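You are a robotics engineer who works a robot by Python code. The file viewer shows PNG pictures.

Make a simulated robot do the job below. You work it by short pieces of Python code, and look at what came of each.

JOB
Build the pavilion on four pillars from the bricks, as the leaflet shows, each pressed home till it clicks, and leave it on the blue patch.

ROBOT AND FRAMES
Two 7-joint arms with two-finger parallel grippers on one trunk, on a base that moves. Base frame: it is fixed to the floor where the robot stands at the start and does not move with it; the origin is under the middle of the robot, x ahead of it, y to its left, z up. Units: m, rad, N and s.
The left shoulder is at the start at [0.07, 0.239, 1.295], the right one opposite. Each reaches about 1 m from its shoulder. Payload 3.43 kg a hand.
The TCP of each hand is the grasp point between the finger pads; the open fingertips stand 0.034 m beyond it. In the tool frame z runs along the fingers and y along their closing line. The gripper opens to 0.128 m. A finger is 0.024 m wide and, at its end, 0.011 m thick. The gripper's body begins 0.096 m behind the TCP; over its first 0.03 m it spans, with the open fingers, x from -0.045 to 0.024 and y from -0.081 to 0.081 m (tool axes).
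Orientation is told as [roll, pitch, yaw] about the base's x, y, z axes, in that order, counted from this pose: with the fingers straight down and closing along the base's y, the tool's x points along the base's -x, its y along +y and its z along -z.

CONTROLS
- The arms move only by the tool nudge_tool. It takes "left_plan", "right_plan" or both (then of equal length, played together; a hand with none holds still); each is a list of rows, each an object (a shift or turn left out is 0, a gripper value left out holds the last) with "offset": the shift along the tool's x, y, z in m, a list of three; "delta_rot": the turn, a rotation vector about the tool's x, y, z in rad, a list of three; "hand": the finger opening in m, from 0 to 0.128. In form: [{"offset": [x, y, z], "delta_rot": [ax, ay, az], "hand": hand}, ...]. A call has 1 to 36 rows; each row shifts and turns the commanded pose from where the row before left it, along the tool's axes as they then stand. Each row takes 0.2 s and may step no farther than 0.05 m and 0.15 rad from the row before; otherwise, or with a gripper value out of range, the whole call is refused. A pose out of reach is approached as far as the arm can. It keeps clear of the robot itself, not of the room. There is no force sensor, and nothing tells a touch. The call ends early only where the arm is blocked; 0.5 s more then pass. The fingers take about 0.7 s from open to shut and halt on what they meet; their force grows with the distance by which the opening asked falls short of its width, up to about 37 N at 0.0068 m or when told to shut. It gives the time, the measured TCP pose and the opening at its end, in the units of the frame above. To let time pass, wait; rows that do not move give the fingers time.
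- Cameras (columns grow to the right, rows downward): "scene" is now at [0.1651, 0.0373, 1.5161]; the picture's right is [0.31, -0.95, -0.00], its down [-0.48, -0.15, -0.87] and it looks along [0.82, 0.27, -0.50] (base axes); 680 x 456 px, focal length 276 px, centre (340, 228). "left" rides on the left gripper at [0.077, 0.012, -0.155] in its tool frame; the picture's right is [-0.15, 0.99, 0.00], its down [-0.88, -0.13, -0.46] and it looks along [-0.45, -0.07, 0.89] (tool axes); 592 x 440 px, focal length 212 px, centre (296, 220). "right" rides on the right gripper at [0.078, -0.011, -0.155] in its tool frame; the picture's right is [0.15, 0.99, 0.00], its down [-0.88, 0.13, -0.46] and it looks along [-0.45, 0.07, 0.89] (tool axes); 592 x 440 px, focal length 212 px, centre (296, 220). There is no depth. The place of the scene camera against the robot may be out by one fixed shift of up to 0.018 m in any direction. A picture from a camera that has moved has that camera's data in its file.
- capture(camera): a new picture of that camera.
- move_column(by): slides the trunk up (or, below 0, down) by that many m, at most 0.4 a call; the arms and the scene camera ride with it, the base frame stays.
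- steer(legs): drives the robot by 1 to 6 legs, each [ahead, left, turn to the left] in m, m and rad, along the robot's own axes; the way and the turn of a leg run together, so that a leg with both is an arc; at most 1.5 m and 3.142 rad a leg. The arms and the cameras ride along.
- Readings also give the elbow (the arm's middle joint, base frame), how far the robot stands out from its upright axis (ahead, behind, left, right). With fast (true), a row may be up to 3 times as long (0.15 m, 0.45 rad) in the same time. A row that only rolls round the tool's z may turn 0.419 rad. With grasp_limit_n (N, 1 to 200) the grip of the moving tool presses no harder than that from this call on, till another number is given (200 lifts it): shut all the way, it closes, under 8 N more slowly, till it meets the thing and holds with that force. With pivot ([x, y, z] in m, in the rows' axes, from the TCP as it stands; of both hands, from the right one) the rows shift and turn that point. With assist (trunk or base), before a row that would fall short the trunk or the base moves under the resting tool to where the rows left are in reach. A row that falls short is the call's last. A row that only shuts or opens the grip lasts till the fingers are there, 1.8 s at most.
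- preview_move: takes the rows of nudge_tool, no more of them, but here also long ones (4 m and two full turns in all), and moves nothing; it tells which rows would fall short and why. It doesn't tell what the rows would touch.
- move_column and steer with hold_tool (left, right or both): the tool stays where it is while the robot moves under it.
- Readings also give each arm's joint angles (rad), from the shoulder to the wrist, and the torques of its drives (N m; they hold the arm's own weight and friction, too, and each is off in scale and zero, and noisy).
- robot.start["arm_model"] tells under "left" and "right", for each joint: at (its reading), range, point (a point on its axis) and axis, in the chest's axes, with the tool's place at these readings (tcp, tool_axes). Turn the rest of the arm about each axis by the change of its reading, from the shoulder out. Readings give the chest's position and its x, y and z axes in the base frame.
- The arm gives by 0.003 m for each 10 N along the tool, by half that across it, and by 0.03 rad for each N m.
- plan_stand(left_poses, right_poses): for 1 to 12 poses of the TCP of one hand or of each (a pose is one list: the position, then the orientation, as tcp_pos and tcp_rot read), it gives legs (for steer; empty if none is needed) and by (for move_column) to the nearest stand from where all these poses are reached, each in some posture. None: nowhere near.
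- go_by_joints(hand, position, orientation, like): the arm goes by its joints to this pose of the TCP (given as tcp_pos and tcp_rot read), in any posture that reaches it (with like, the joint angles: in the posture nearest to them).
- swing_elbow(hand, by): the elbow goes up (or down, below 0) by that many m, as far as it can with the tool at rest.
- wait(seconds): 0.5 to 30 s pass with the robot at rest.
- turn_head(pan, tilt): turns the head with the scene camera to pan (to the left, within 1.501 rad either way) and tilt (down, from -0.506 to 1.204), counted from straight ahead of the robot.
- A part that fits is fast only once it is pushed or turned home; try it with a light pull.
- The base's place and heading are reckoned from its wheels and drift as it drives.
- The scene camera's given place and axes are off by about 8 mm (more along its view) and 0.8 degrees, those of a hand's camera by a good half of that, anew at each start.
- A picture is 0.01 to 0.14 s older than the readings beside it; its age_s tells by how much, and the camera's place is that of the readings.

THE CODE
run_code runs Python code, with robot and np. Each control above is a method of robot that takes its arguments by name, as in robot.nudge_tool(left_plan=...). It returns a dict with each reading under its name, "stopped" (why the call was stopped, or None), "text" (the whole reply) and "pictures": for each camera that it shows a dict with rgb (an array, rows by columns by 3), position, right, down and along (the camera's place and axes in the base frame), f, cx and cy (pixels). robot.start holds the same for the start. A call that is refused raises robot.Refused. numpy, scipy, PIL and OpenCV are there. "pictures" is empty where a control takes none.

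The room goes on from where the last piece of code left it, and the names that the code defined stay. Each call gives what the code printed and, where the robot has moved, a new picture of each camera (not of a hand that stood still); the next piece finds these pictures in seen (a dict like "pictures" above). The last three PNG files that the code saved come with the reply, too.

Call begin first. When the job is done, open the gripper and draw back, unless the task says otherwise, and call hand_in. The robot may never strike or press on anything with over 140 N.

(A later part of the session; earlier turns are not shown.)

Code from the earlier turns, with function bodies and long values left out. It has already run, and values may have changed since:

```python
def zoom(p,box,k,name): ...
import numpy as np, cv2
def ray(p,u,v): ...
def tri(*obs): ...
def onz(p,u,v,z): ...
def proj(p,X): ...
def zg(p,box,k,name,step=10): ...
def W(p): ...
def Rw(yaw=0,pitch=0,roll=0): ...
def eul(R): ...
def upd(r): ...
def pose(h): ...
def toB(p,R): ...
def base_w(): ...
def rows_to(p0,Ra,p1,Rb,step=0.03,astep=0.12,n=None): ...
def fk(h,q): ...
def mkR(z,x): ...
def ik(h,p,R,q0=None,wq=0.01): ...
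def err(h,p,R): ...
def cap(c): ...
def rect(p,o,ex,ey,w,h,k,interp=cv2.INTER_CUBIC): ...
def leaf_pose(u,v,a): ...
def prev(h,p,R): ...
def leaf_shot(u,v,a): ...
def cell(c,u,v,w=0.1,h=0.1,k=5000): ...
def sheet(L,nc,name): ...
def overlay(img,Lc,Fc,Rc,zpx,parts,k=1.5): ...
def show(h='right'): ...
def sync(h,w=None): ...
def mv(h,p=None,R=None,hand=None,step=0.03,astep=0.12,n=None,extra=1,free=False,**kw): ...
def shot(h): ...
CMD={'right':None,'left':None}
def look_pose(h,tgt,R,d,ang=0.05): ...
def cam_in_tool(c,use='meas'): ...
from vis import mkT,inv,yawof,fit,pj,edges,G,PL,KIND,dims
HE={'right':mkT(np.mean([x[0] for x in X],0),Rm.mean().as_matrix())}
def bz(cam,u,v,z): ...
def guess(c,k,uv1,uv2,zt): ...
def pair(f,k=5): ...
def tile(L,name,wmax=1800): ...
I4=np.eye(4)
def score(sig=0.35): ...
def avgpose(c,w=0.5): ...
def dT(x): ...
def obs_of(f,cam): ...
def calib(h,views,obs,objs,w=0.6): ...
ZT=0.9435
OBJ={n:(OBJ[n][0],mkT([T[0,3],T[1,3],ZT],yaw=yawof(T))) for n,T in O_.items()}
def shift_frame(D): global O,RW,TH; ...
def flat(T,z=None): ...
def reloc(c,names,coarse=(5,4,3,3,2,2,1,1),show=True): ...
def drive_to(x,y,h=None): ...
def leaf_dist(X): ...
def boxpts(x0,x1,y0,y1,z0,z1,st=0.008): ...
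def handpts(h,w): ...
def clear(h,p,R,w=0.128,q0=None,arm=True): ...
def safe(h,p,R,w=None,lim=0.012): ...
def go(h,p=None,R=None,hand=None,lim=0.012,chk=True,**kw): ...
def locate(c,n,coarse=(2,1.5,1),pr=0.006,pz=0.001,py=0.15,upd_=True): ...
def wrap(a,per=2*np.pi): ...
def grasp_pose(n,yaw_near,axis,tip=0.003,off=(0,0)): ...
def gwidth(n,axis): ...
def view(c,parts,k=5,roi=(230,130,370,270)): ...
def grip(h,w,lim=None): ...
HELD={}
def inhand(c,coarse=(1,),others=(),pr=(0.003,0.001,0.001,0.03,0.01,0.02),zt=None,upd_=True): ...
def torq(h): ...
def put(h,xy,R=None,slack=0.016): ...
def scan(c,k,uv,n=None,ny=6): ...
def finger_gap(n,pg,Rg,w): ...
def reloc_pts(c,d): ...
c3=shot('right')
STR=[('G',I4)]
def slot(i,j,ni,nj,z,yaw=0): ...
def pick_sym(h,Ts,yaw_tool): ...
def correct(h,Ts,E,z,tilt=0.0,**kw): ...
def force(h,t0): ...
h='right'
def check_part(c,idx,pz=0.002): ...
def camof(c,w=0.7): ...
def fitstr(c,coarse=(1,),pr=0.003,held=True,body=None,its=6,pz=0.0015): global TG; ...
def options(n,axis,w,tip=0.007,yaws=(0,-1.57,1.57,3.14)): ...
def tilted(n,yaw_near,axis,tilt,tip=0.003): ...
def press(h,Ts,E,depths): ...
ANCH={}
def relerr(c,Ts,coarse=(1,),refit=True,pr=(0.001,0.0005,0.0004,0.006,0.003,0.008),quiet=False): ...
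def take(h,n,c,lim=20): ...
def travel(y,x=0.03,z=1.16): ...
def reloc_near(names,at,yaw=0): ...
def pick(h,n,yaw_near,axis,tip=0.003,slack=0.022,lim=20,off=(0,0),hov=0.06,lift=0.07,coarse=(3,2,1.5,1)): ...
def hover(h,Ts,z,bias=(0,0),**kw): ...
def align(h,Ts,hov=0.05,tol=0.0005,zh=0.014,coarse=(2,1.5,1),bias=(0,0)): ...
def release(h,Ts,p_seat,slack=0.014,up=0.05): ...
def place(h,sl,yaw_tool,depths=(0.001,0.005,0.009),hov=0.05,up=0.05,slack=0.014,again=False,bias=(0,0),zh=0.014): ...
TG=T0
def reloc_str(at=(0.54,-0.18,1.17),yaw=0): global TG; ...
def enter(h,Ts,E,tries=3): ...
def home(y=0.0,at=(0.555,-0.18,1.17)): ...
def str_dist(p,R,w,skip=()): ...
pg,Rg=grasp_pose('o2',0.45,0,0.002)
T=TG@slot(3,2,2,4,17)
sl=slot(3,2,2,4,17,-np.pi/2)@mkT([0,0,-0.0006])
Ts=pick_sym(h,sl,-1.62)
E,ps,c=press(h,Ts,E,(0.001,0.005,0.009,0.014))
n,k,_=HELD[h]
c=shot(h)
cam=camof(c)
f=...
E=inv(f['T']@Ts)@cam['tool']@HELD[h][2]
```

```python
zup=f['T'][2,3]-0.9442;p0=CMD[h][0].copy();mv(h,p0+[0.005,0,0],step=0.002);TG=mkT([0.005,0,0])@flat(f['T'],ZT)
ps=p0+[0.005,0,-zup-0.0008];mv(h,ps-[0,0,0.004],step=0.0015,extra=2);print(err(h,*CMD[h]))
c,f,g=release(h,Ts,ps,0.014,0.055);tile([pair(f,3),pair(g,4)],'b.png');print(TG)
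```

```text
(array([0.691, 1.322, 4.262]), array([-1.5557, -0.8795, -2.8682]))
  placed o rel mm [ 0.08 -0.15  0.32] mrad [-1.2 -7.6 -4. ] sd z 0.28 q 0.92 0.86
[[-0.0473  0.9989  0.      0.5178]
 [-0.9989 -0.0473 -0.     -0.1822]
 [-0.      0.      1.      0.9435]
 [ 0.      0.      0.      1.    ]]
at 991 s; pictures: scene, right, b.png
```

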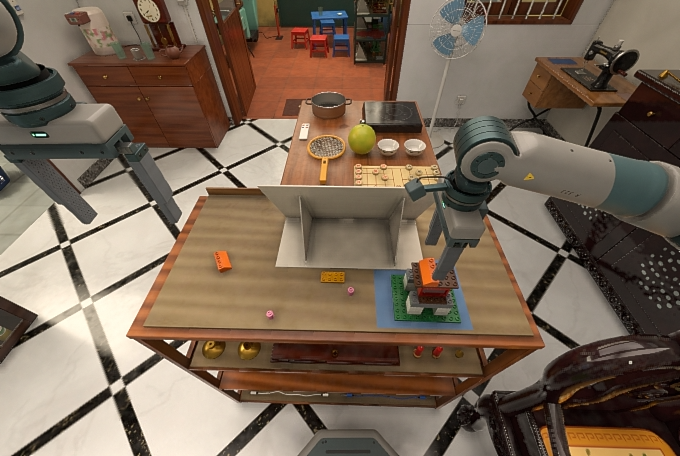

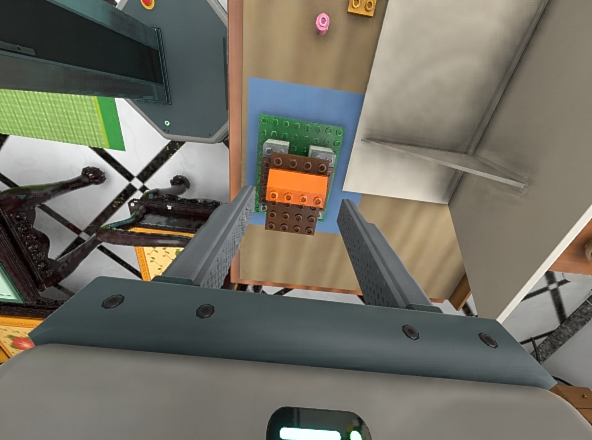

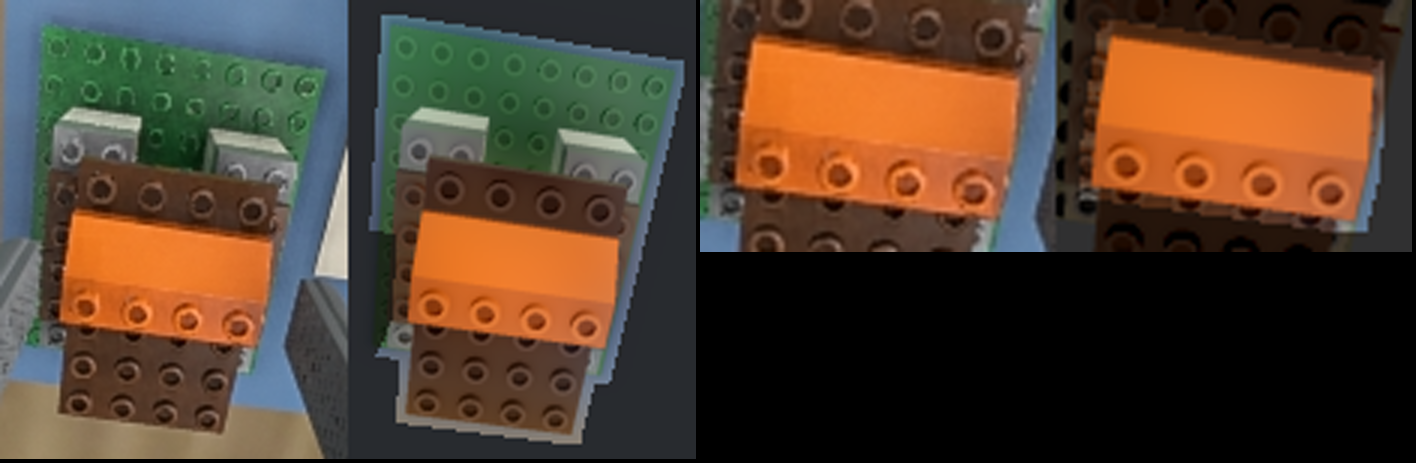

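```python
def press(h,Ts,E,depths):
    p0,zc,t0=enter(h,Ts,E);p_seat=p0-[0,0,zc+0.0005]
    for d in depths:
        mv(h,p0-[0,0,zc+d],step=0.002,extra=2);c=shot(h);print('cmd z %.1f'%(-d*1000),'err',np.round(err(h,*CMD[h])[0],1),'F',np.round(force(h,t0),1))
        E,f,fh=relerr(c,Ts,(),pr=(0.0005,0.0005,0.0002,0.004,0.003,0.006))
        if E[2,3]>0.0036 and np.hypot(*E[:2,3])>0.0005 or E[2,3]>0.002 and np.hypot(*E[:2,3])>0.001:
            mv(h,p0,step=0.003);tile([pair(f,3),pair(fh,4)],'a.png');raise RuntimeError('not entering')
    return E,p_seat,c
go(h,[0.49,-0.18,1.18]);travel(0.66,z=1.18)
go(h,[0.62,0.40,1.10],Rw(-1.07),extra=3);c=shot(h);f=locate(c,'o1',coarse=(5,4,3,2,1.5,1),pr=0.02)
options('o1',0,0.084,0.002,(-1.07,))
pick(h,'o1',-1.07,0,tip=0.002,lim=200,slack=0.02,lift=0.09)
c=shot(h);f=inhand(c,coarse=(),pr=(0.003,0.001,0.002,0.006,0.003,0.01))
home(at=(0.555,-0.18,1.18));go(h,[0.50,-0.2,1.17],Rw(-1.62))
sl=slot(5,2,2,4,17,np.pi/2)@mkT([0,0,-0.0005]);Ts=pick_sym(h,sl,-1.62);print(eul((TG@Ts@inv(HELD[h][2]))[:3,:3]))
E,f,c=align(h,Ts,0.05,tol=0.0006,zh=0.021,bias=(0.0028,0));tile([pair(f,4)],'b.png')
```

```text
None [ 0.0348  0.6598 -0.0154]
o1 at [0.6331 0.3658 0.9436] yaw 0.488 moved [ 2.9 -2.  -0.2] q 0.93
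o1 -1.08 hand/arm/ik 0.072 0.062 0.0 | 0.076 0.081 0.0 (0.1637, 'p2') [ 1.08  0.78 -1.39  1.64 -1.92  1.43 -1.22]
o1 at [0.6334 0.3664 0.944 ] yaw 0.488 moved [0.3 0.6 0.4] q 0.92
o1 at [0.6328 0.3661 0.9432] yaw 0.489 moved [-0.5 -0.3 -0.8] q 0.92
o1 at [0.6344 0.3656 0.9435] yaw 0.489 moved [ 1.5 -0.5  0.3] q 0.91
width 0.0628
in hand [ 0.08  0.36 35.63] zaxis [19.3  0.5] yaw -3.1 q 0.89 w 0.0628
in hand [ 0.32  0.34 34.85] zaxis [25.   0.9] yaw -4.7 q 0.89 w 0.0628
None [ 0.0327 -0.007  -0.0064]
reloc str [-1.4 -3.   0. ] -0.0085 q 0.84
[ 0.0009  0.025  -1.6229]
in hand [ 0.75  0.43 34.81] zaxis [18.1  0.8] yaw -2.7 q 0.88 w 0.0628
  rel mm [-1.2  -1.4  25.17] mrad [ 7.2 -3.8  1.8] | plate [ 0.5187 -0.183   0.944 ] -1.6197 q 0.87
in hand [ 0.69  0.41 35.  ] zaxis [16.7  1.2] yaw -1.9 q 0.88 w 0.0628
  rel mm [ 0.08 -2.95 21.43] mrad [ 7.9 -3.6  0.9] | plate [ 0.5188 -0.1835  0.9447] -1.6200 q 0.88
  rel mm [-0.22 -2.68  5.53] mrad [ 7.8 -2.1  1.7] | plate [ 0.5184 -0.1831  0.9441] -1.6209 q 0.87
  rel mm [-0.14 -0.84  5.51] mrad [ 9.2 -1.1 -2.4] | plate [ 0.5194 -0.1828  0.9439] -1.6233 q 0.87
  rel mm [-0.01  0.28  4.68] mrad [12.6 -0.9 -1.5] | plate [ 0.519  -0.1833  0.9442] -1.6231 q 0.87
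at 1026 s; pictures: scene, right, left, a.png, b.png
```

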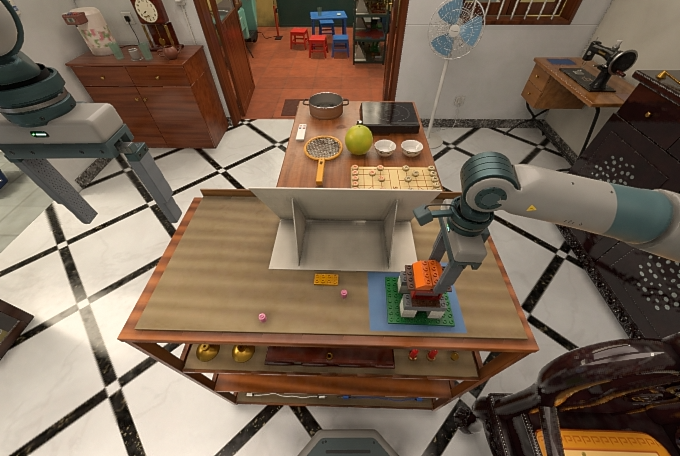

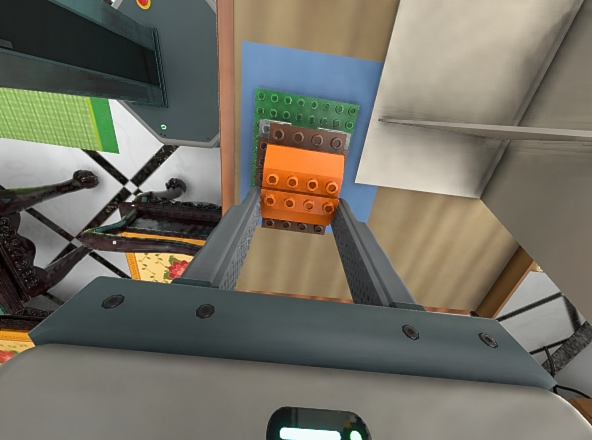

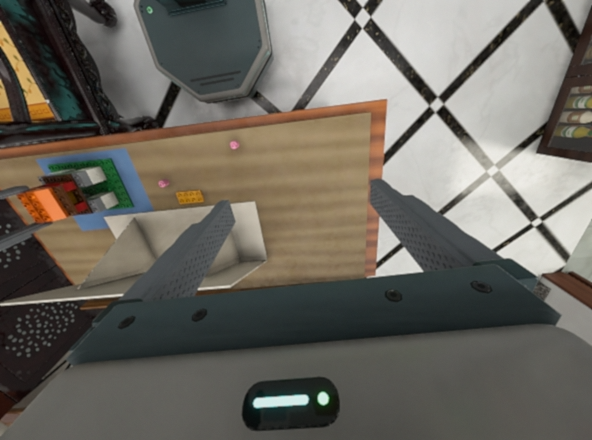

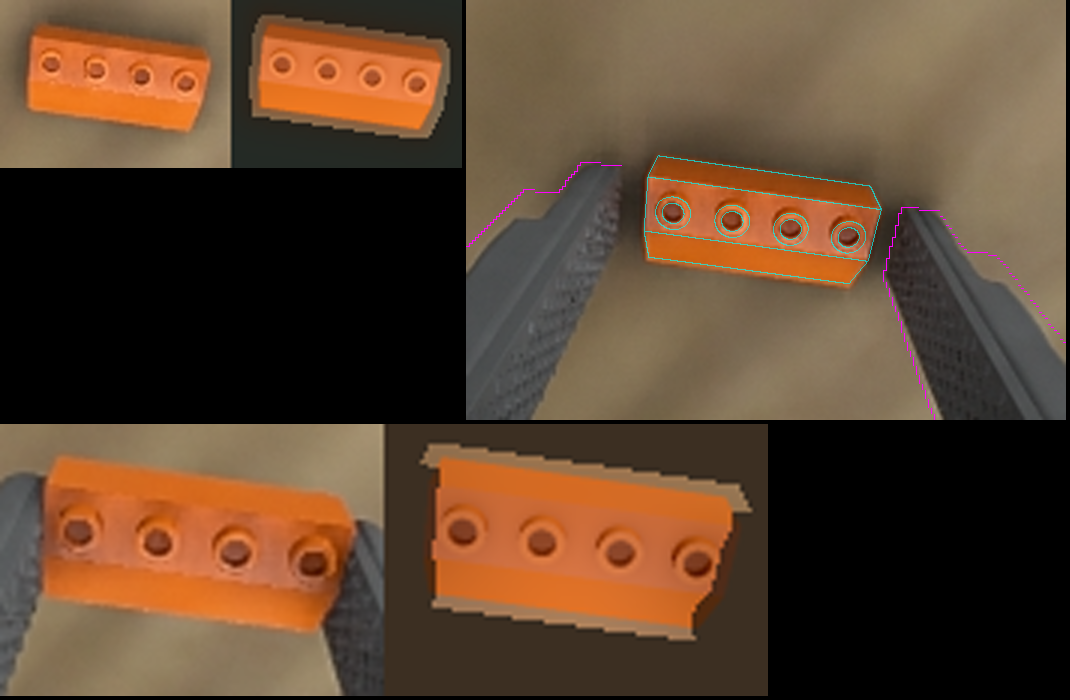

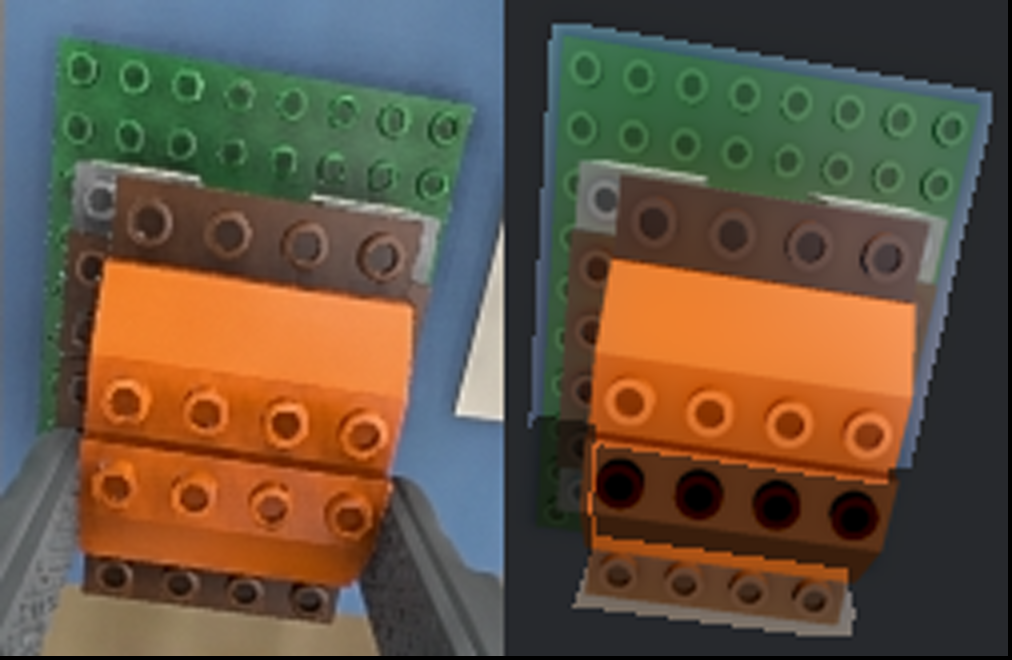

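```python
n,k,Th=HELD[h];cam=camof(c);ct=dict(cam,T=HE[h],tool=I4);oth=[(kk,inv(cam['tool'])@f['T']@T) for kk,T in STR]
for lip in(0.0034,0.0042,0.005,0.006):
    G['lip']=lip;a=fit(c3['rgb'],camof(c3),[('o',I4)],mkT([0.4656,-0.3313,0.944],yaw=-1.123),zt=ZT,prior=[.02,.02,.003,.005,.005,.1],coarse=(4,3,2,1),sig=.22,its=4)
    b=fit(c['rgb'],ct,[('o',I4)],Th,others=oth,prior=[.002,.001,.002,.003,.03,.01],coarse=(0.7,),sig=.22,its=5)
    print(lip,round(a['rms'],2),round(a['q'],3),'|',round(b['rms'],2),round(b['q'],3),b['T'][:3,3]*1000,b['T'][:2,2]*1000)
```

```text
0.0034 8.33 0.914 | 9.14 0.878 [-0.2626  0.4189 34.5591] [56.2487  0.9691]
0.0042 8.0 0.919 | 9.11 0.88 [ 0.0242  0.4332 34.6373] [44.2671  0.7982]
0.005 7.75 0.922 | 9.08 0.881 [ 0.3141  0.4201 34.7446] [31.4123  0.8726]
0.006 7.59 0.926 | 9.06 0.884 [ 0.7245  0.4056 34.8165] [14.3077  0.9702]
at 1026 s; pictures: none, as the robot has not moved
```

```python
G['lip']=0.0064
b=fit(c['rgb'],ct,[('o',I4)],Th,others=oth,prior=[.002,.001,.001,.003,.03,.01],coarse=(0.7,),sig=.22,its=5);print(b['T'][:3,3]*1000,b['T'][:2,2]*1000,b['q'])
HELD[h]=(n,k,b['T']);ANCH[h]=(n,b['T'].copy())
mv(h,CMD[h][0]+[0,-0.003,0.002],step=0.003);mv(h,CMD[h][0]+[0,0,0.02],step=0.01)
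E,f,c=align(h,Ts,0.03,tol=0.0006,zh=0.021,bias=(0.0028,0))
E,ps,c=press(h,Ts,E,(0.001,0.005,0.009,0.014));LAST=(Ts,ps)
if E[2,3]<0.0009:
    c,f,g=release(h,Ts,ps,0.014,0.055);tile([pair(f,3),pair(g,4)],'b.png')
```

```text
[ 0.8606  0.4124 34.9104] [7.5561 0.9118] 0.8840979934293856
in hand [ 0.69  0.43 35.43] zaxis [5.2 1. ] yaw -2.2 q 0.90 w 0.0628
  rel mm [ 0.52 -0.39 25.81] mrad [8.7 0.7 0.1] | plate [ 0.5185 -0.1872  0.9447] -1.6269 q 0.87
in hand [ 0.7   0.45 35.29] zaxis [6.9 0.4] yaw -3.1 q 0.89 w 0.0628
  rel mm [ 0.16 -1.97 21.02] mrad [ 6.9 -1.2  1.9] | plate [ 0.5202 -0.1861  0.9445] -1.6287 q 0.88
  rel mm [ 0.   -2.75  5.13] mrad [ 6.2 -1.2  2. ] | plate [ 0.5189 -0.1861  0.9438] -1.6282 q 0.88
  rel mm [-0.06 -1.56  5.13] mrad [ 4.7 -0.8  1.7] | plate [ 0.519  -0.1862  0.9443] -1.6282 q 0.88
  rel mm [0.07 0.27 4.48] mrad [ 6.2 -1.2  2.1] | plate [ 0.519  -0.1871  0.9442] -1.6288 q 0.88
  rel mm [0.09 0.26 4.24] mrad [ 5.3 -1.6  2.7] | plate [ 0.5187 -0.1866  0.9436] -1.6294 q 0.89
  rel mm [0.08 0.28 4.34] mrad [ 6.6 -1.2  2.6] | plate [ 0.5188 -0.1872  0.9443] -1.6296 q 0.88
  rel mm [0.1  0.28 4.26] mrad [ 5.2 -1.2  2.5] | plate [ 0.5188 -0.1871  0.9435] -1.6295 q 0.88
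  rel mm [0.06 0.25 4.41] mrad [11.9 -0.9  2.2] | plate [ 0.5186 -0.1878  0.9446] -1.6295 q 0.88
  rel mm [0.05 0.25 4.32] mrad [ 7.1 -1.5  2.1] | plate [ 0.5188 -0.1872  0.9436] -1.6294 q 0.88
  rel mm [0.15 0.38 5.53] mrad [ 6.4 -1.   2.2] | plate [ 0.5185 -0.1879  0.9441] -1.6298 q 0.88
Traceback (most recent call last):
  File "code92", line 7, in <module>
    E,ps,c=press(h,Ts,E,(0.001,0.005,0.009,0.014));LAST=(Ts,ps)
           ~~~~~^^^^^^^^^^^^^^^^^^^^^^^^^^^^^^^^^^
  File "code90", line 3, in press
    p0,zc,t0=enter(h,Ts,E);p_seat=p0-[0,0,zc+0.0005]
             ~~~~~^^^^^^^^
  File "code77", line 4, in enter
    def enter(h,Ts,E,tries=3): return _enter0(h,Ts,E,tries)
                                      ~~~~~~~^^^^^^^^^^^^^^
  File "code58", line 12, in enter
    raise RuntimeError('no entry')
RuntimeError: no entry
at 1040 s; pictures: scene, right
```

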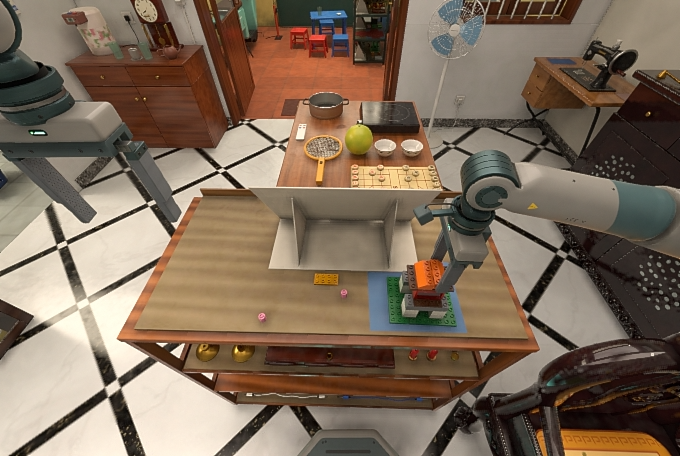

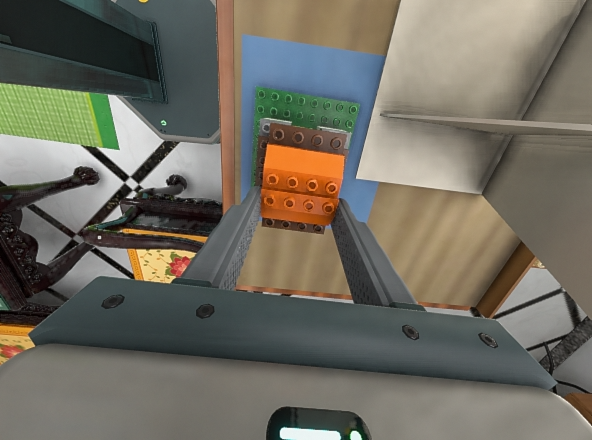

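```python
def manual(Ts,depths,dz=0.0):
    c=shot(h);E,f,fh=relerr(c,Ts,(),refit=False);t0=torq(h);p0=CMD[h][0].copy();zc=E[2,3]-dz;z0=None
    for d in depths:
        mv(h,p0-[0,0,zc+d],step=0.002,extra=2);c=shot(h);print('cmd z %.1f'%(-d*1000),'err',np.round(err(h,*CMD[h])[0],1),'F',np.round(force(h,t0),1))
        E,f,fh=relerr(c,Ts,(),refit=False)
        if d>=0.009 and E[2,3]-dz>0.002: print('no drop');break
    return E,f,p0-[0,0,zc+0.0005]
E,f,ps=manual(Ts,(-0.002,0.001,0.005,0.009,0.014),0.001);tile([pair(f,4)],'b.png')
```

```text
rel mm [0.13 0.39 5.54] mrad [ 6.7 -1.2  2.2] | plate [ 0.5185 -0.1879  0.9441] -1.6297 q 0.88
cmd z 2.0 err [-0.2 -0.6  0.2] F [-0.3 -0.7  2.4]
  rel mm [0.07 0.28 4.31] mrad [ 4.9 -1.4  1.9] | plate [ 0.5178 -0.1875  0.9432] -1.6295 q 0.88
cmd z -1.0 err [-0.3 -0.7  2.8] F [-1.4 -0.5  9.7]
  rel mm [0.09 0.27 3.96] mrad [ 5.9 -2.4  2.6] | plate [ 0.5175 -0.1878  0.9432] -1.6274 q 0.88
cmd z -5.0 err [ 0.4 -0.2  7.4] F [-2.4 -2.3 15.5]
  rel mm [0.08 0.31 3.61] mrad [ 4.2 -2.8  1.7] | plate [ 0.5182 -0.1871  0.9442] -1.6284 q 0.89
cmd z -9.0 err [1.1 0.6 9.3] F [-2.9 -3.  18.6]
  rel mm [0.11 0.34 1.03] mrad [ 2.  -1.   2.3] | plate [ 0.5189 -0.1864  0.9447] -1.6261 q 0.88
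cmd z -14.0 err [ 1.2  0.8 14.1] F [-3.7 -4.5 28.9]
  rel mm [0.13 0.37 0.7 ] mrad [-1.5 -1.3  2.4] | plate [ 0.5189 -0.1859  0.9448] -1.6262 q 0.88
at 1045 s; pictures: scene, right, b.png
```

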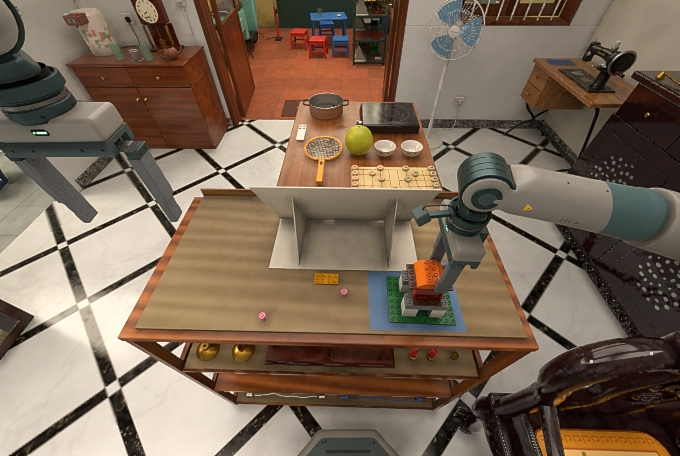

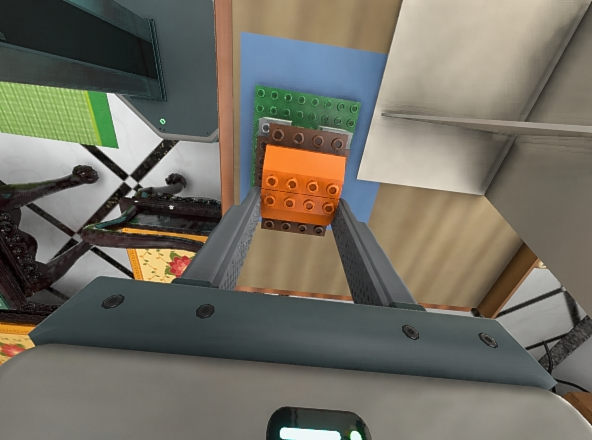

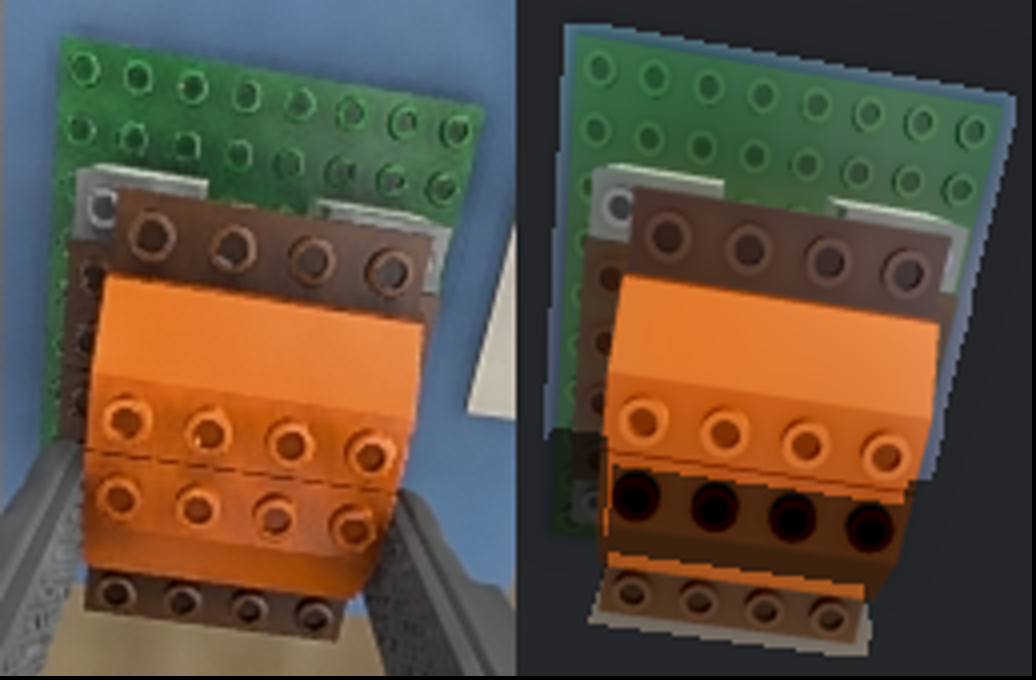

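```python
c,f,g=release(h,Ts,ps,0.014,0.055);tile([pair(f,3),pair(g,4)],'b.png')
go(h,[0.49,-0.18,1.18]);go(h,[0.49,0.05,1.17],Rw(0),hand=0.084);go(h,[0.53,0.05,1.08],extra=3);c=shot(h);locate(c,'Y',coarse=(4,3,2,1.5,1),pr=0.015);locate(c,'p1',coarse=(4,3,2,1.5,1),pr=0.015)
options('Y',0,0.084,0.001,(0,))
for t in(0.15,0.25):
    pg,Rg=tilted('Y',0,0,-t,0.001);print(t,pg,clear(h,pg,Rg,0.084),finger_gap('Y',pg,Rg,0.084))
```

```text
placed o rel mm [-0.12 -0.07  0.12] mrad [-7.3  6.6 -3.1] sd z 0.33 q 0.90 0.84
Y at [0.5811 0.0527 0.9436] yaw 1.527 moved [ 3.8 -2.6 -0.2] q 0.89
p1 at [0.5349 0.0049 0.9435] yaw -0.302 moved [ 3.5 -2.6 -0. ] q 0.96
Y -0.04 hand/arm/ik -0.012 0.008 0.0 | -0.003 0.04 0.0 (0.0224, 'p1') [ 1.22  0.13 -1.65  1.54 -1.92  1.44 -1.66]
0.15 [0.579  0.0527 0.9799] (np.float64(0.0), np.float64(0.044), np.float64(0.0), array([ 1.2301,  0.1426, -1.6959,  1.6532, -2.0758,  1.4385, -1.522 ])) (0.0255, 'p1')
0.25 [0.5757 0.0529 0.9804] (np.float64(0.001), np.float64(0.07), np.float64(0.0), array([ 1.2285,  0.1427, -1.7289,  1.7223, -2.191 ,  1.457 , -1.4329])) (0.0258, 'p1')
at 1055 s; pictures: scene, right, b.png
```

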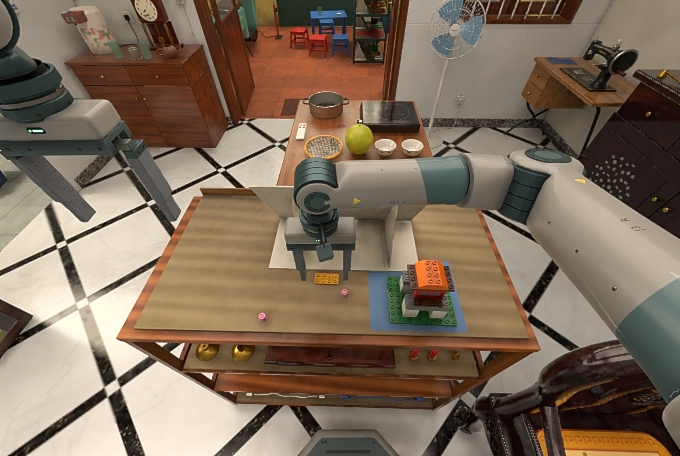

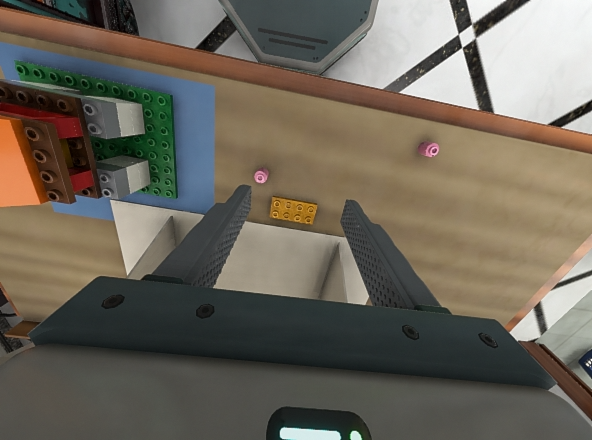

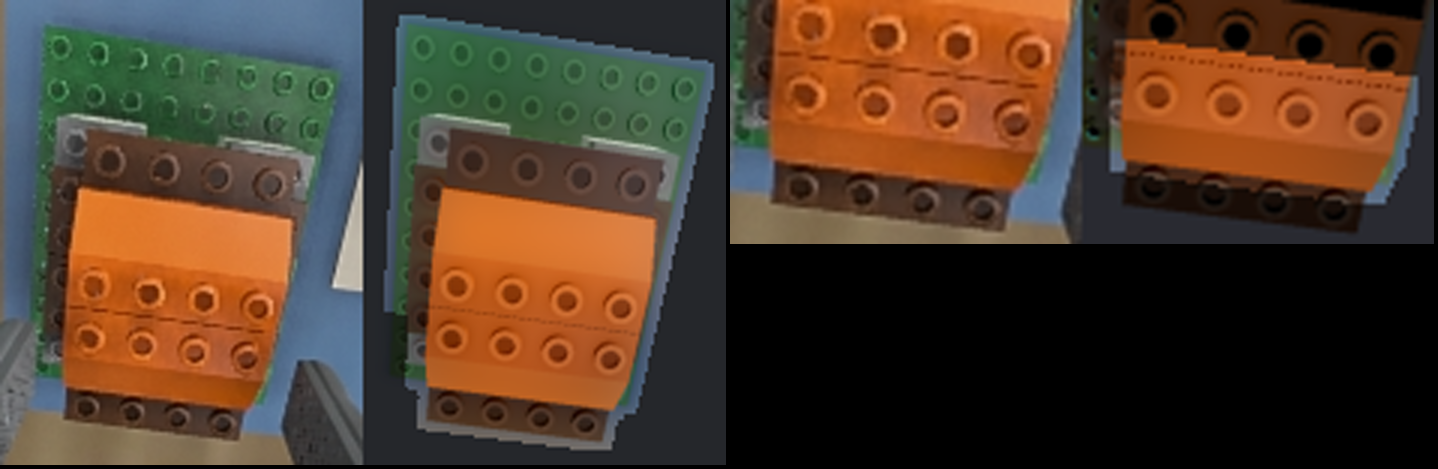

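```python
D=mkT([0.0036,-0.0026,0]);shift_frame(D);TG=inv(D)@TG
for n in('Y','p1'): OBJ[n]=(OBJ[n][0],inv(D)@OBJ[n][1])
print('leaflet base edge',bz(camof(c),110,200,ZT+.002)-D[:3,3],bz(camof(c),335,237,ZT+.002)-D[:3,3])
def ypose():
    pg,Rg=tilted('Y',0,0,-0.16,0.0008);return pg+[-0.003,0,0],Rg
pg,Rg=ypose();X=handpts(h,0.084)@Rg.T+pg;print(leaf_dist(X[X[:,2]>ZT+0.07]).min(),leaf_dist(X).min(),X[X[:,2]<ZT+0.01][:,0].max())
go(h,pg-Rg[:,2]*0.05,Rg,lim=0.003,extra=3);c=shot(h);locate(c,'Y');pg,Rg=ypose()
go(h,pg-Rg[:,2]*0.008,Rg,lim=0.003,step=0.012,extra=3);c=shot(h);locate(c,'Y',coarse=(1.3,0.8),pr=0.002);pg,Rg=ypose()
mv(h,pg+[0,0,np.clip(OBJ['Y'][1][2,3]-ZT,-.001,.001)*0.7],Rg,step=0.004,extra=3);c=shot(h);locate(c,'Y',coarse=(1.3,0.8),pr=0.002);L=[view(c,[OBJ['Y']],4)]
take(h,'Y',c,20);mv(h,CMD[h][0]+[-0.004,0,0.012],step=0.005,extra=2);c=shot(h);f=inhand(c,coarse=(1.3,0.8));L.append(pair(f));tile(L,'b.png')
```

```text
leaflet base edge [ 0.6017 -0.2031  0.9455] [0.6136 0.1263 0.9455]
0.014182862781703975 0.007001047142463076 0.5916247700695755
Y at [0.5763 0.0551 0.9435] yaw 1.523 moved [-1.2 -0.2 -0.1] q 0.92
Y at [0.5758 0.0554 0.9442] yaw 1.524 moved [-0.4  0.4  0.7] q 0.91
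Y at [0.5765 0.0567 0.9441] yaw 1.523 moved [ 0.7  1.2 -0. ] q 0.91
width 0.0631
in hand [ 0.32  0.29 36.9 ] zaxis [-153.1   -0.1] yaw 0.1 q 0.88 w 0.0631
at 1062 s; pictures: scene, right, b.png
```

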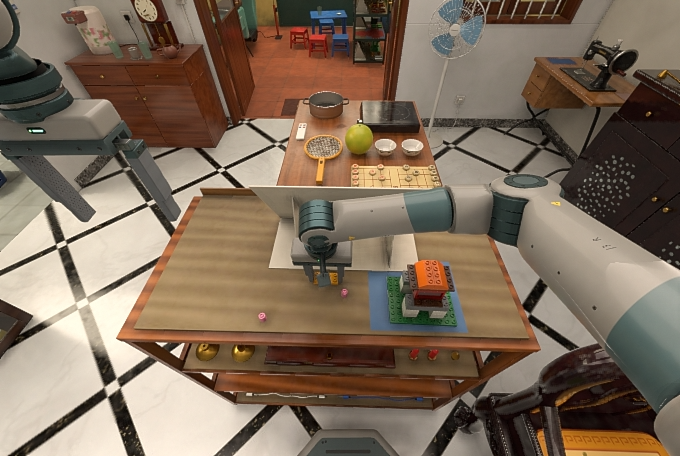

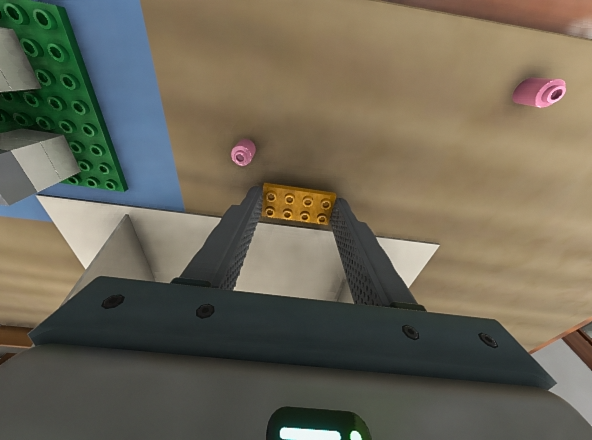

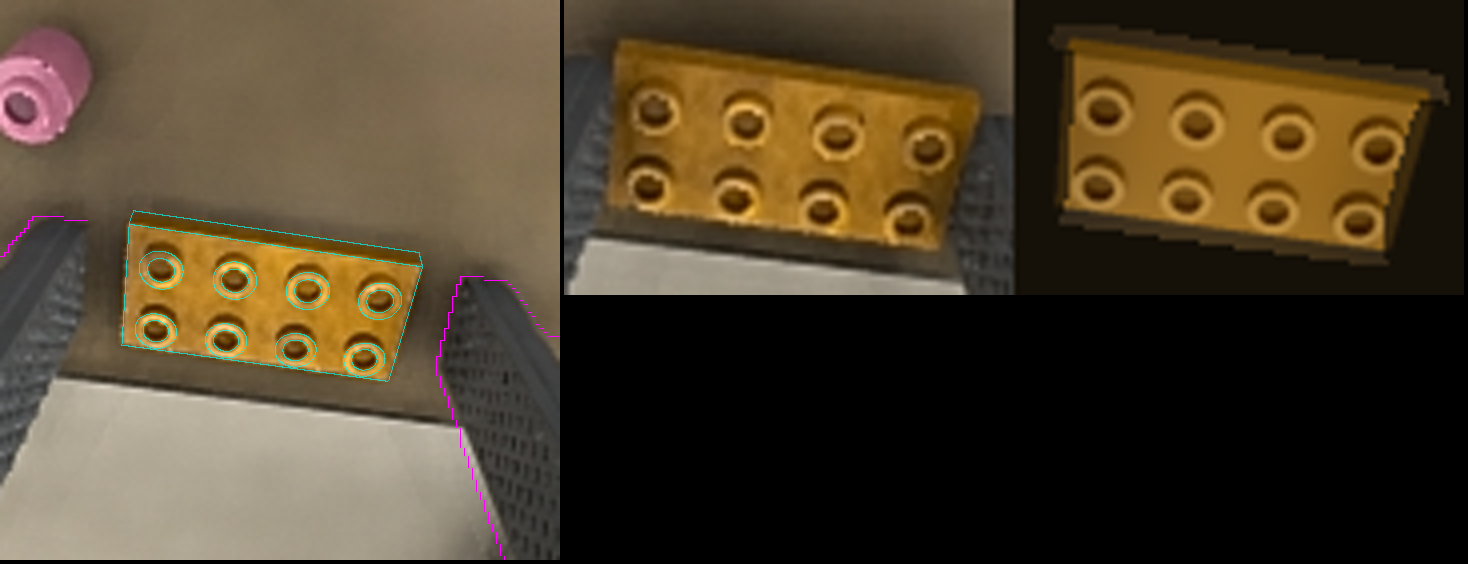

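```python
go(h,CMD[h][0]+[-0.012,0.005,0.035],lim=0.003);put(h,(0.50,0.10))
go(h,R=Rw(-0.04));pick(h,'Y',0,0,tip=0.0012,lim=200,slack=0.02,lift=0.1,coarse=(2,1.5,1))
c=shot(h);f=inhand(c,coarse=(),pr=(0.003,0.001,0.001,0.006,0.003,0.01))
go(h,[0.49,0.05,1.18]);go(h,[0.49,-0.18,1.18],Rw(-1.62))
sl=slot(4,2,2,4,20,np.pi/2)@mkT([0,0,-0.0004]);Ts=pick_sym(h,sl,-1.62);print(eul((TG@Ts@inv(HELD[h][2]))[:3,:3]))
E,f,c=align(h,Ts,0.04,tol=0.0005);tile([pair(f,4)],'b.png')
```

```text
down err [0.726  1.4909 0.4222]
Y at [0.5017 0.0997 0.9436] yaw 1.529 moved [ 1.7 -0.3  0.1] q 0.95
Y at [0.5006 0.0998 0.9429] yaw 1.529 moved [-1.1  0.1 -0.6] q 0.92
Y at [0.5009 0.0998 0.9441] yaw 1.529 moved [ 0.3 -0.   1.2] q 0.93
Y at [0.5007 0.0998 0.9435] yaw 1.529 moved [-0.3  0.  -0.6] q 0.93
width 0.0628
in hand [ 0.34  0.32 35.13] zaxis [-1.4  0.1] yaw -2.8 q 0.86 w 0.0628
in hand [ 0.46  0.32 34.91] zaxis [-3.4  0.3] yaw -3.2 q 0.86 w 0.0628
[ 0.0003 -0.0034 -1.6288]
in hand [ 0.54  0.44 35.13] zaxis [-3.3 -0.1] yaw -1.0 q 0.86 w 0.0628
  rel mm [-0.63 -0.31 20.14] mrad [ 0.8 -5.1 -2.9] | plate [ 0.5142 -0.1839  0.9433] -1.6264 q 0.86
in hand [ 0.63  0.44 34.92] zaxis [-0.5  0.1] yaw -1.9 q 0.86 w 0.0628
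  rel mm [-0.54  0.11  9.46] mrad [-1.  -5.3 -1.6] | plate [ 0.5144 -0.1841  0.9442] -1.6262 q 0.87
  rel mm [ 0.05 -0.33  5.13] mrad [-1.3 -5.9 -2. ] | plate [ 0.514  -0.1838  0.9447] -1.6270 q 0.85
at 1085 s; pictures: scene, right, a.png, b.png
```

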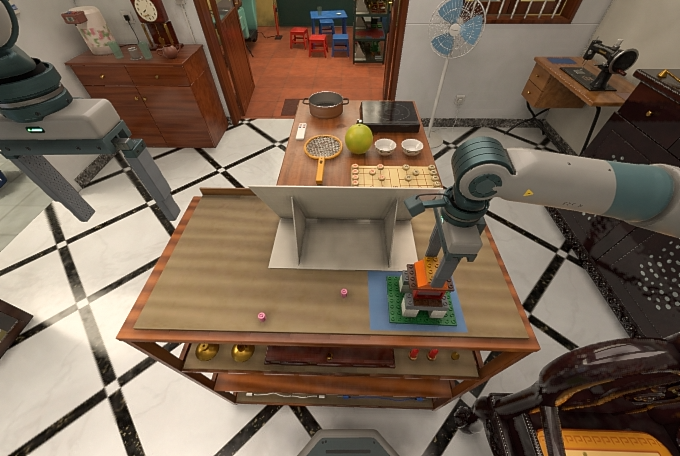

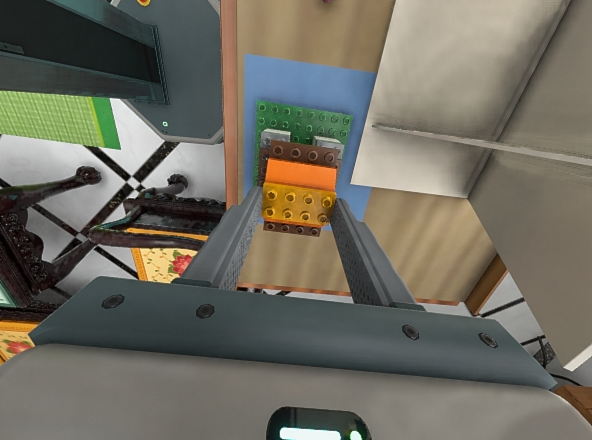

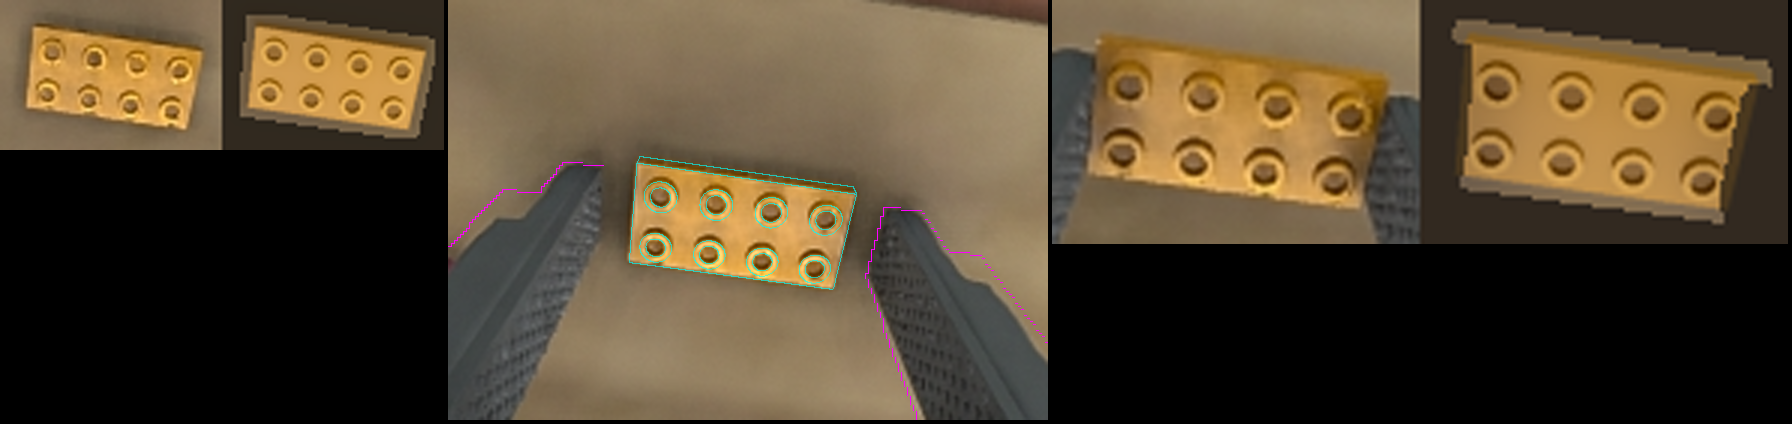

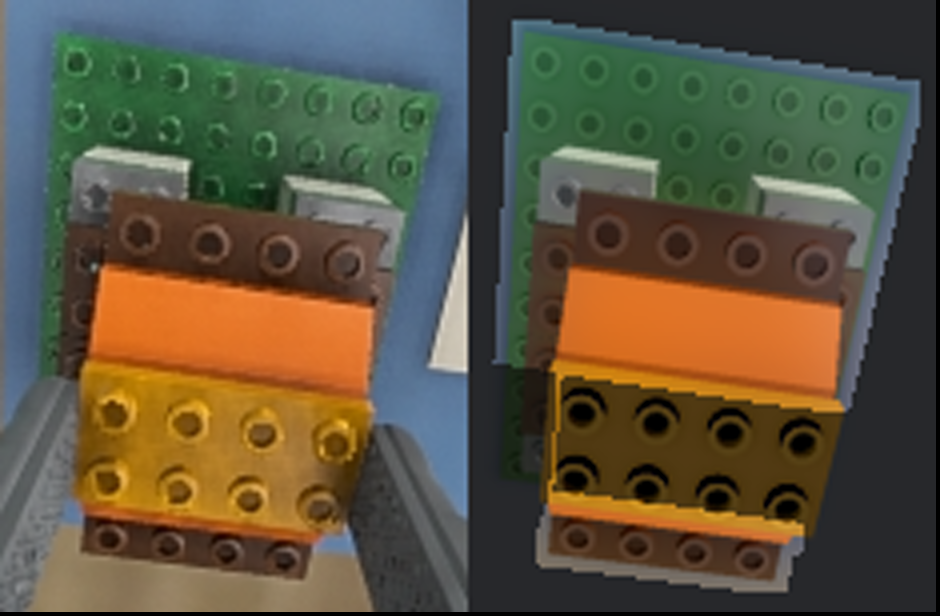

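```python
E,ps,c=press(h,Ts,E,(0.001,0.005,0.009,0.014));LAST=(Ts,ps)
if E[2,3]<0.0009:
    c,f,g=release(h,Ts,ps,0.014,0.05);tile([pair(f,3),pair(g,4)],'b.png')
```

```text
rel mm [0.1  0.07 3.19] mrad [-0.4 -5.9 -0.7] | plate [ 0.5151 -0.1853  0.9448] -1.6242 q 0.86
cmd z -1.0 err [ 0.3 -1.3  6. ] F [-1.6 -0.1 10.5]
in hand [ 0.66  0.45 34.91] zaxis [-2.3 -0.1] yaw -1.7 q 0.83 w 0.0628
  rel mm [0.17 0.14 2.97] mrad [ 1.4 -5.4 -0.4] | plate [ 0.5152 -0.1853  0.9448] -1.6247 q 0.86
cmd z -5.0 err [ 0.1 -0.6  8.8] F [-2.7 -0.8 18.1]
in hand [ 0.65  0.44 34.92] zaxis [-1.8 -0. ] yaw -1.5 q 0.82 w 0.0628
  rel mm [0.16 0.12 2.51] mrad [ 1.1 -7.7 -1. ] | plate [ 0.5151 -0.1846  0.9441] -1.6245 q 0.86
cmd z -9.0 err [ 0.7 -1.2 11.2] F [-2.9 -1.5 20.6]
in hand [ 0.72  0.49 34.87] zaxis [-2.  -0.2] yaw -1.6 q 0.83 w 0.0628
  rel mm [ 0.18  0.14 -0.09] mrad [ 2.5 -6.8 -0.6] | plate [ 0.5155 -0.1849  0.9451] -1.6247 q 0.86
cmd z -14.0 err [ 0.8 -1.1 15.8] F [-3.7 -2.2 31.3]
in hand [ 0.62  0.48 34.83] zaxis [-1.6 -0.2] yaw -2.9 q 0.84 w 0.0628
  rel mm [ 0.21  0.04 -0.47] mrad [ 1.2 -6.7  0.4] | plate [ 0.5155 -0.1851  0.9451] -1.6243 q 0.86
  placed Y rel mm [0.02 0.09 0.05] mrad [ 1.1  3.9 -2.8] sd z 0.34 q 0.86 0.84
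at 1095 s; pictures: scene, right, b.png
```

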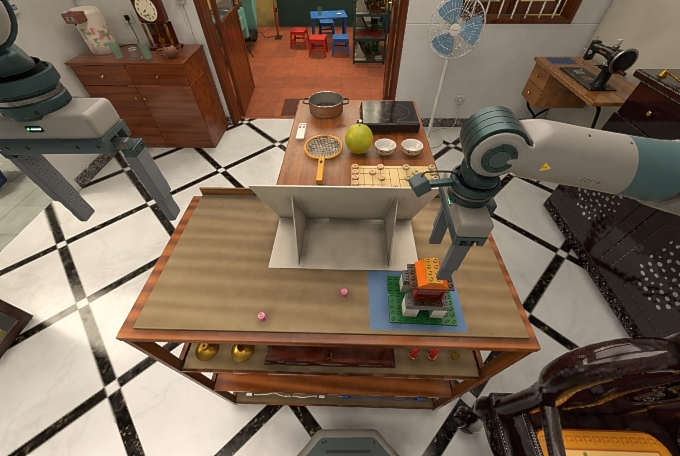

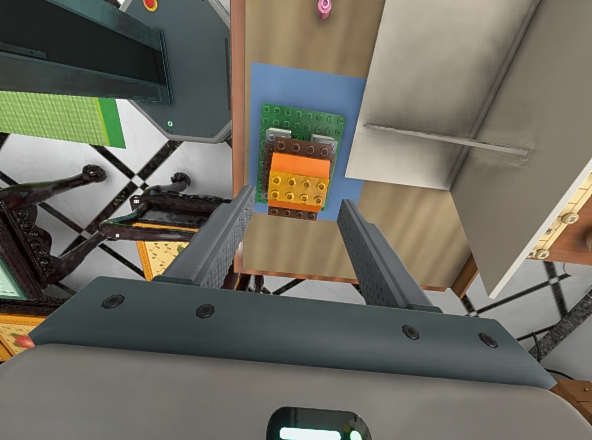

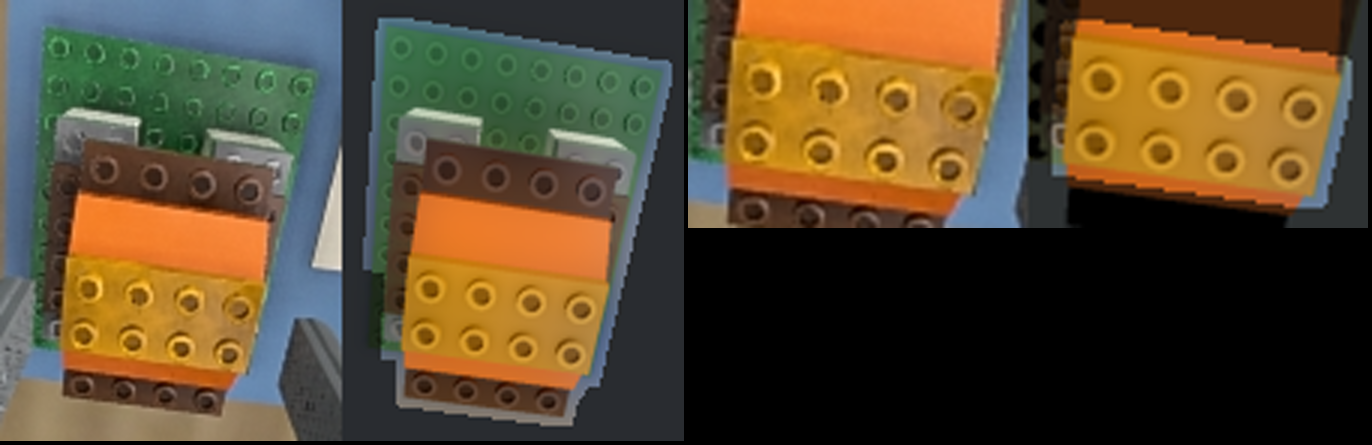

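```python
for i in(0,9):
    T=TG@slot(i,0,1,1,0);print(T[:3,3])
    for y in(-1.9,-1.62,-1.2,-0.83,0,0.5,0.73,0.95):
        p=T[:3,3]+[0,0,0.041];print(i,y,str_dist(p,Rw(y),0.028,skip=('G',)),str_dist(p+[0,0,0.02],Rw(y),0.028,skip=('G',)),clear(h,p,Rw(y),0.03)[2:])
```

```text
[ 0.4627 -0.1106  0.9499]
0 -1.9 (0.0, 'Y') (0.0036, 'B') (np.float64(0.0), array([ 1.058 ,  0.5658, -1.5335,  2.1474, -2.0632,  1.6037,  0.3224]))
0 -1.62 (0.0056, 'o') (0.0122, 'g') (np.float64(0.0), array([ 1.0921,  0.5663, -1.5753,  2.1473, -2.0517,  1.5724,  0.0589]))
0 -1.2 (0.006, 'o') (0.0175, 'w') (np.float64(0.0), array([ 1.1408,  0.5648, -1.635 ,  2.1473, -2.036 ,  1.5273, -0.3381]))
0 -0.83 (0.0056, 'o') (0.0109, 'w') (np.float64(0.0), array([ 1.1819,  0.5617, -1.6855,  2.1472, -2.0235,  1.4888, -0.689 ]))
0 0 (0.0, 'w') (0.0, 'w') (np.float64(0.0), array([ 1.2701,  0.5487, -1.7944,  2.1472, -1.9986,  1.4041, -1.4787]))
0 0.5 (0.0, 'g') (0.0006, 'B') (np.float64(0.0), array([ 1.322 ,  0.5371, -1.8587,  2.1472, -1.9851,  1.3526, -1.9551]))
0 0.73 (0.0, 'w') (0.0, 'w') (np.float64(0.0), array([ 1.3457,  0.5307, -1.8884,  2.1472, -1.9792,  1.3284, -2.1743]))
0 0.95 (0.0, 'g') (0.0004, 'B') (np.float64(0.0), array([ 1.3685,  0.5239, -1.9169,  2.1472, -1.9737,  1.3048, -2.3838]))
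[ 0.4547 -0.2544  0.9499]
9 -1.9 (0.0163, 'w') (0.0163, 'w') (np.float64(0.0), array([ 1.046 ,  0.934 , -1.5285,  2.2378, -2.0518,  1.4678,  0.0796]))
9 -1.62 (0.0119, 'B') (0.0119, 'B') (np.float64(0.0), array([ 1.0766,  0.9344, -1.5672,  2.2377, -2.0474,  1.4479, -0.1901]))
9 -1.2 (0.0, 'g') (0.0, 'B') (np.float64(0.0), array([ 1.1218,  0.9337, -1.6243,  2.2377, -2.0412,  1.4186, -0.5949]))
9 -0.83 (0.0, 'w') (0.0, 'w') (np.float64(0.0), array([ 1.1613,  0.9318, -1.6743,  2.2376, -2.0362,  1.3928, -0.9517]))
9 0 (0.0, 'w') (0.0, 'w') (np.float64(0.0), array([ 1.251 ,  0.923 , -1.7882,  2.2376, -2.0257,  1.3329, -1.7512]))
9 0.5 (0.0051, 'Y') (0.0077, 'w') (np.float64(0.0), array([ 1.3074,  0.9141, -1.8605,  2.2377, -2.0199,  1.2939, -2.2315]))
9 0.73 (0.0055, 'o') (0.0111, 'w') (np.float64(0.0), array([ 1.3345,  0.9088, -1.8954,  2.2377, -2.0173,  1.2746, -2.4518]))
9 0.95 (0.0064, 'o') (0.015, 'g') (np.float64(0.0), array([ 1.3613,  0.9029, -1.9302,  2.2377, -2.0149,  1.2552, -2.662 ]))
at 1095 s; pictures: none, as the robot has not moved
```

```python
go(h,[0.48,-0.18,1.19]);go(h,[0.48,0.02,1.18],Rw(-1.2),hand=0.04);go(h,[0.51,0.02,1.08])
pg,Rg=grasp_pose('p1',-1.2,1,0.007);print(clear(h,pg,Rg,0.04),str_dist(pg,Rg,0.04))
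pick(h,'p1',-1.2,1,tip=0.007,lim=25,slack=0.022,lift=0.05)
n,k,Th=HELD[h];print(Th)
Ts=pick_sym(h,slot(0,0,1,1,0),-1.2);T=TG@Ts@inv(Th)
for z in(0,0.02,0.04): print(str_dist(T[:3,3]+[0,0,z],T[:3,:3],0.03,skip=('G',)))
go(h,[0.462,-0.04,1.04]);E,f,c=align(h,Ts,0.035,tol=0.0004);tile([pair(f,3)],'b.png')
```

```text
(np.float64(-0.01), np.float64(0.058), np.float64(0.0), array([ 1.1892,  0.2658, -1.6327,  1.7818, -1.966 ,  1.4939, -0.4   ])) (0.0753, 'B')
Traceback (most recent call last):
  File "code99", line 4, in <module>
    pick(h,'p1',-1.2,1,tip=0.007,lim=25,slack=0.022,lift=0.05)
    ~~~~^^^^^^^^^^^^^^^^^^^^^^^^^^^^^^^^^^^^^^^^^^^^^^^^^^^^^^
  File "code63", line 6, in pick
    pg,Rg=grasp_pose(n,yaw_near,axis,tip,off);go(h,pg+[0,0,hov],Rg,hand=w,extra=3);c=shot(h);f=locate(c,n,coarse=coarse);L.append(pair(f,3))
                                              ~~^^^^^^^^^^^^^^^^^^^^^^^^^^^^^^^^^^
  File "code32", line 32, in go
    safe(h,p,R,None if hand is None else max(hand,ST[h+'_grip_width']),lim)
    ~~~~^^^^^^^^^^^^^^^^^^^^^^^^^^^^^^^^^^^^^^^^^^^^^^^^^^^^^^^^^^^^^^^^^^^
  File "code32", line 27, in safe
    if d<lim: raise RuntimeError(f'leaflet clearance {d:.3f}')
              ^^^^^^^^^^^^^^^^^^^^^^^^^^^^^^^^^^^^^^^^^^^^^^^^
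RuntimeError: leaflet clearance -0.001
at 1099 s; pictures: scene, right
```

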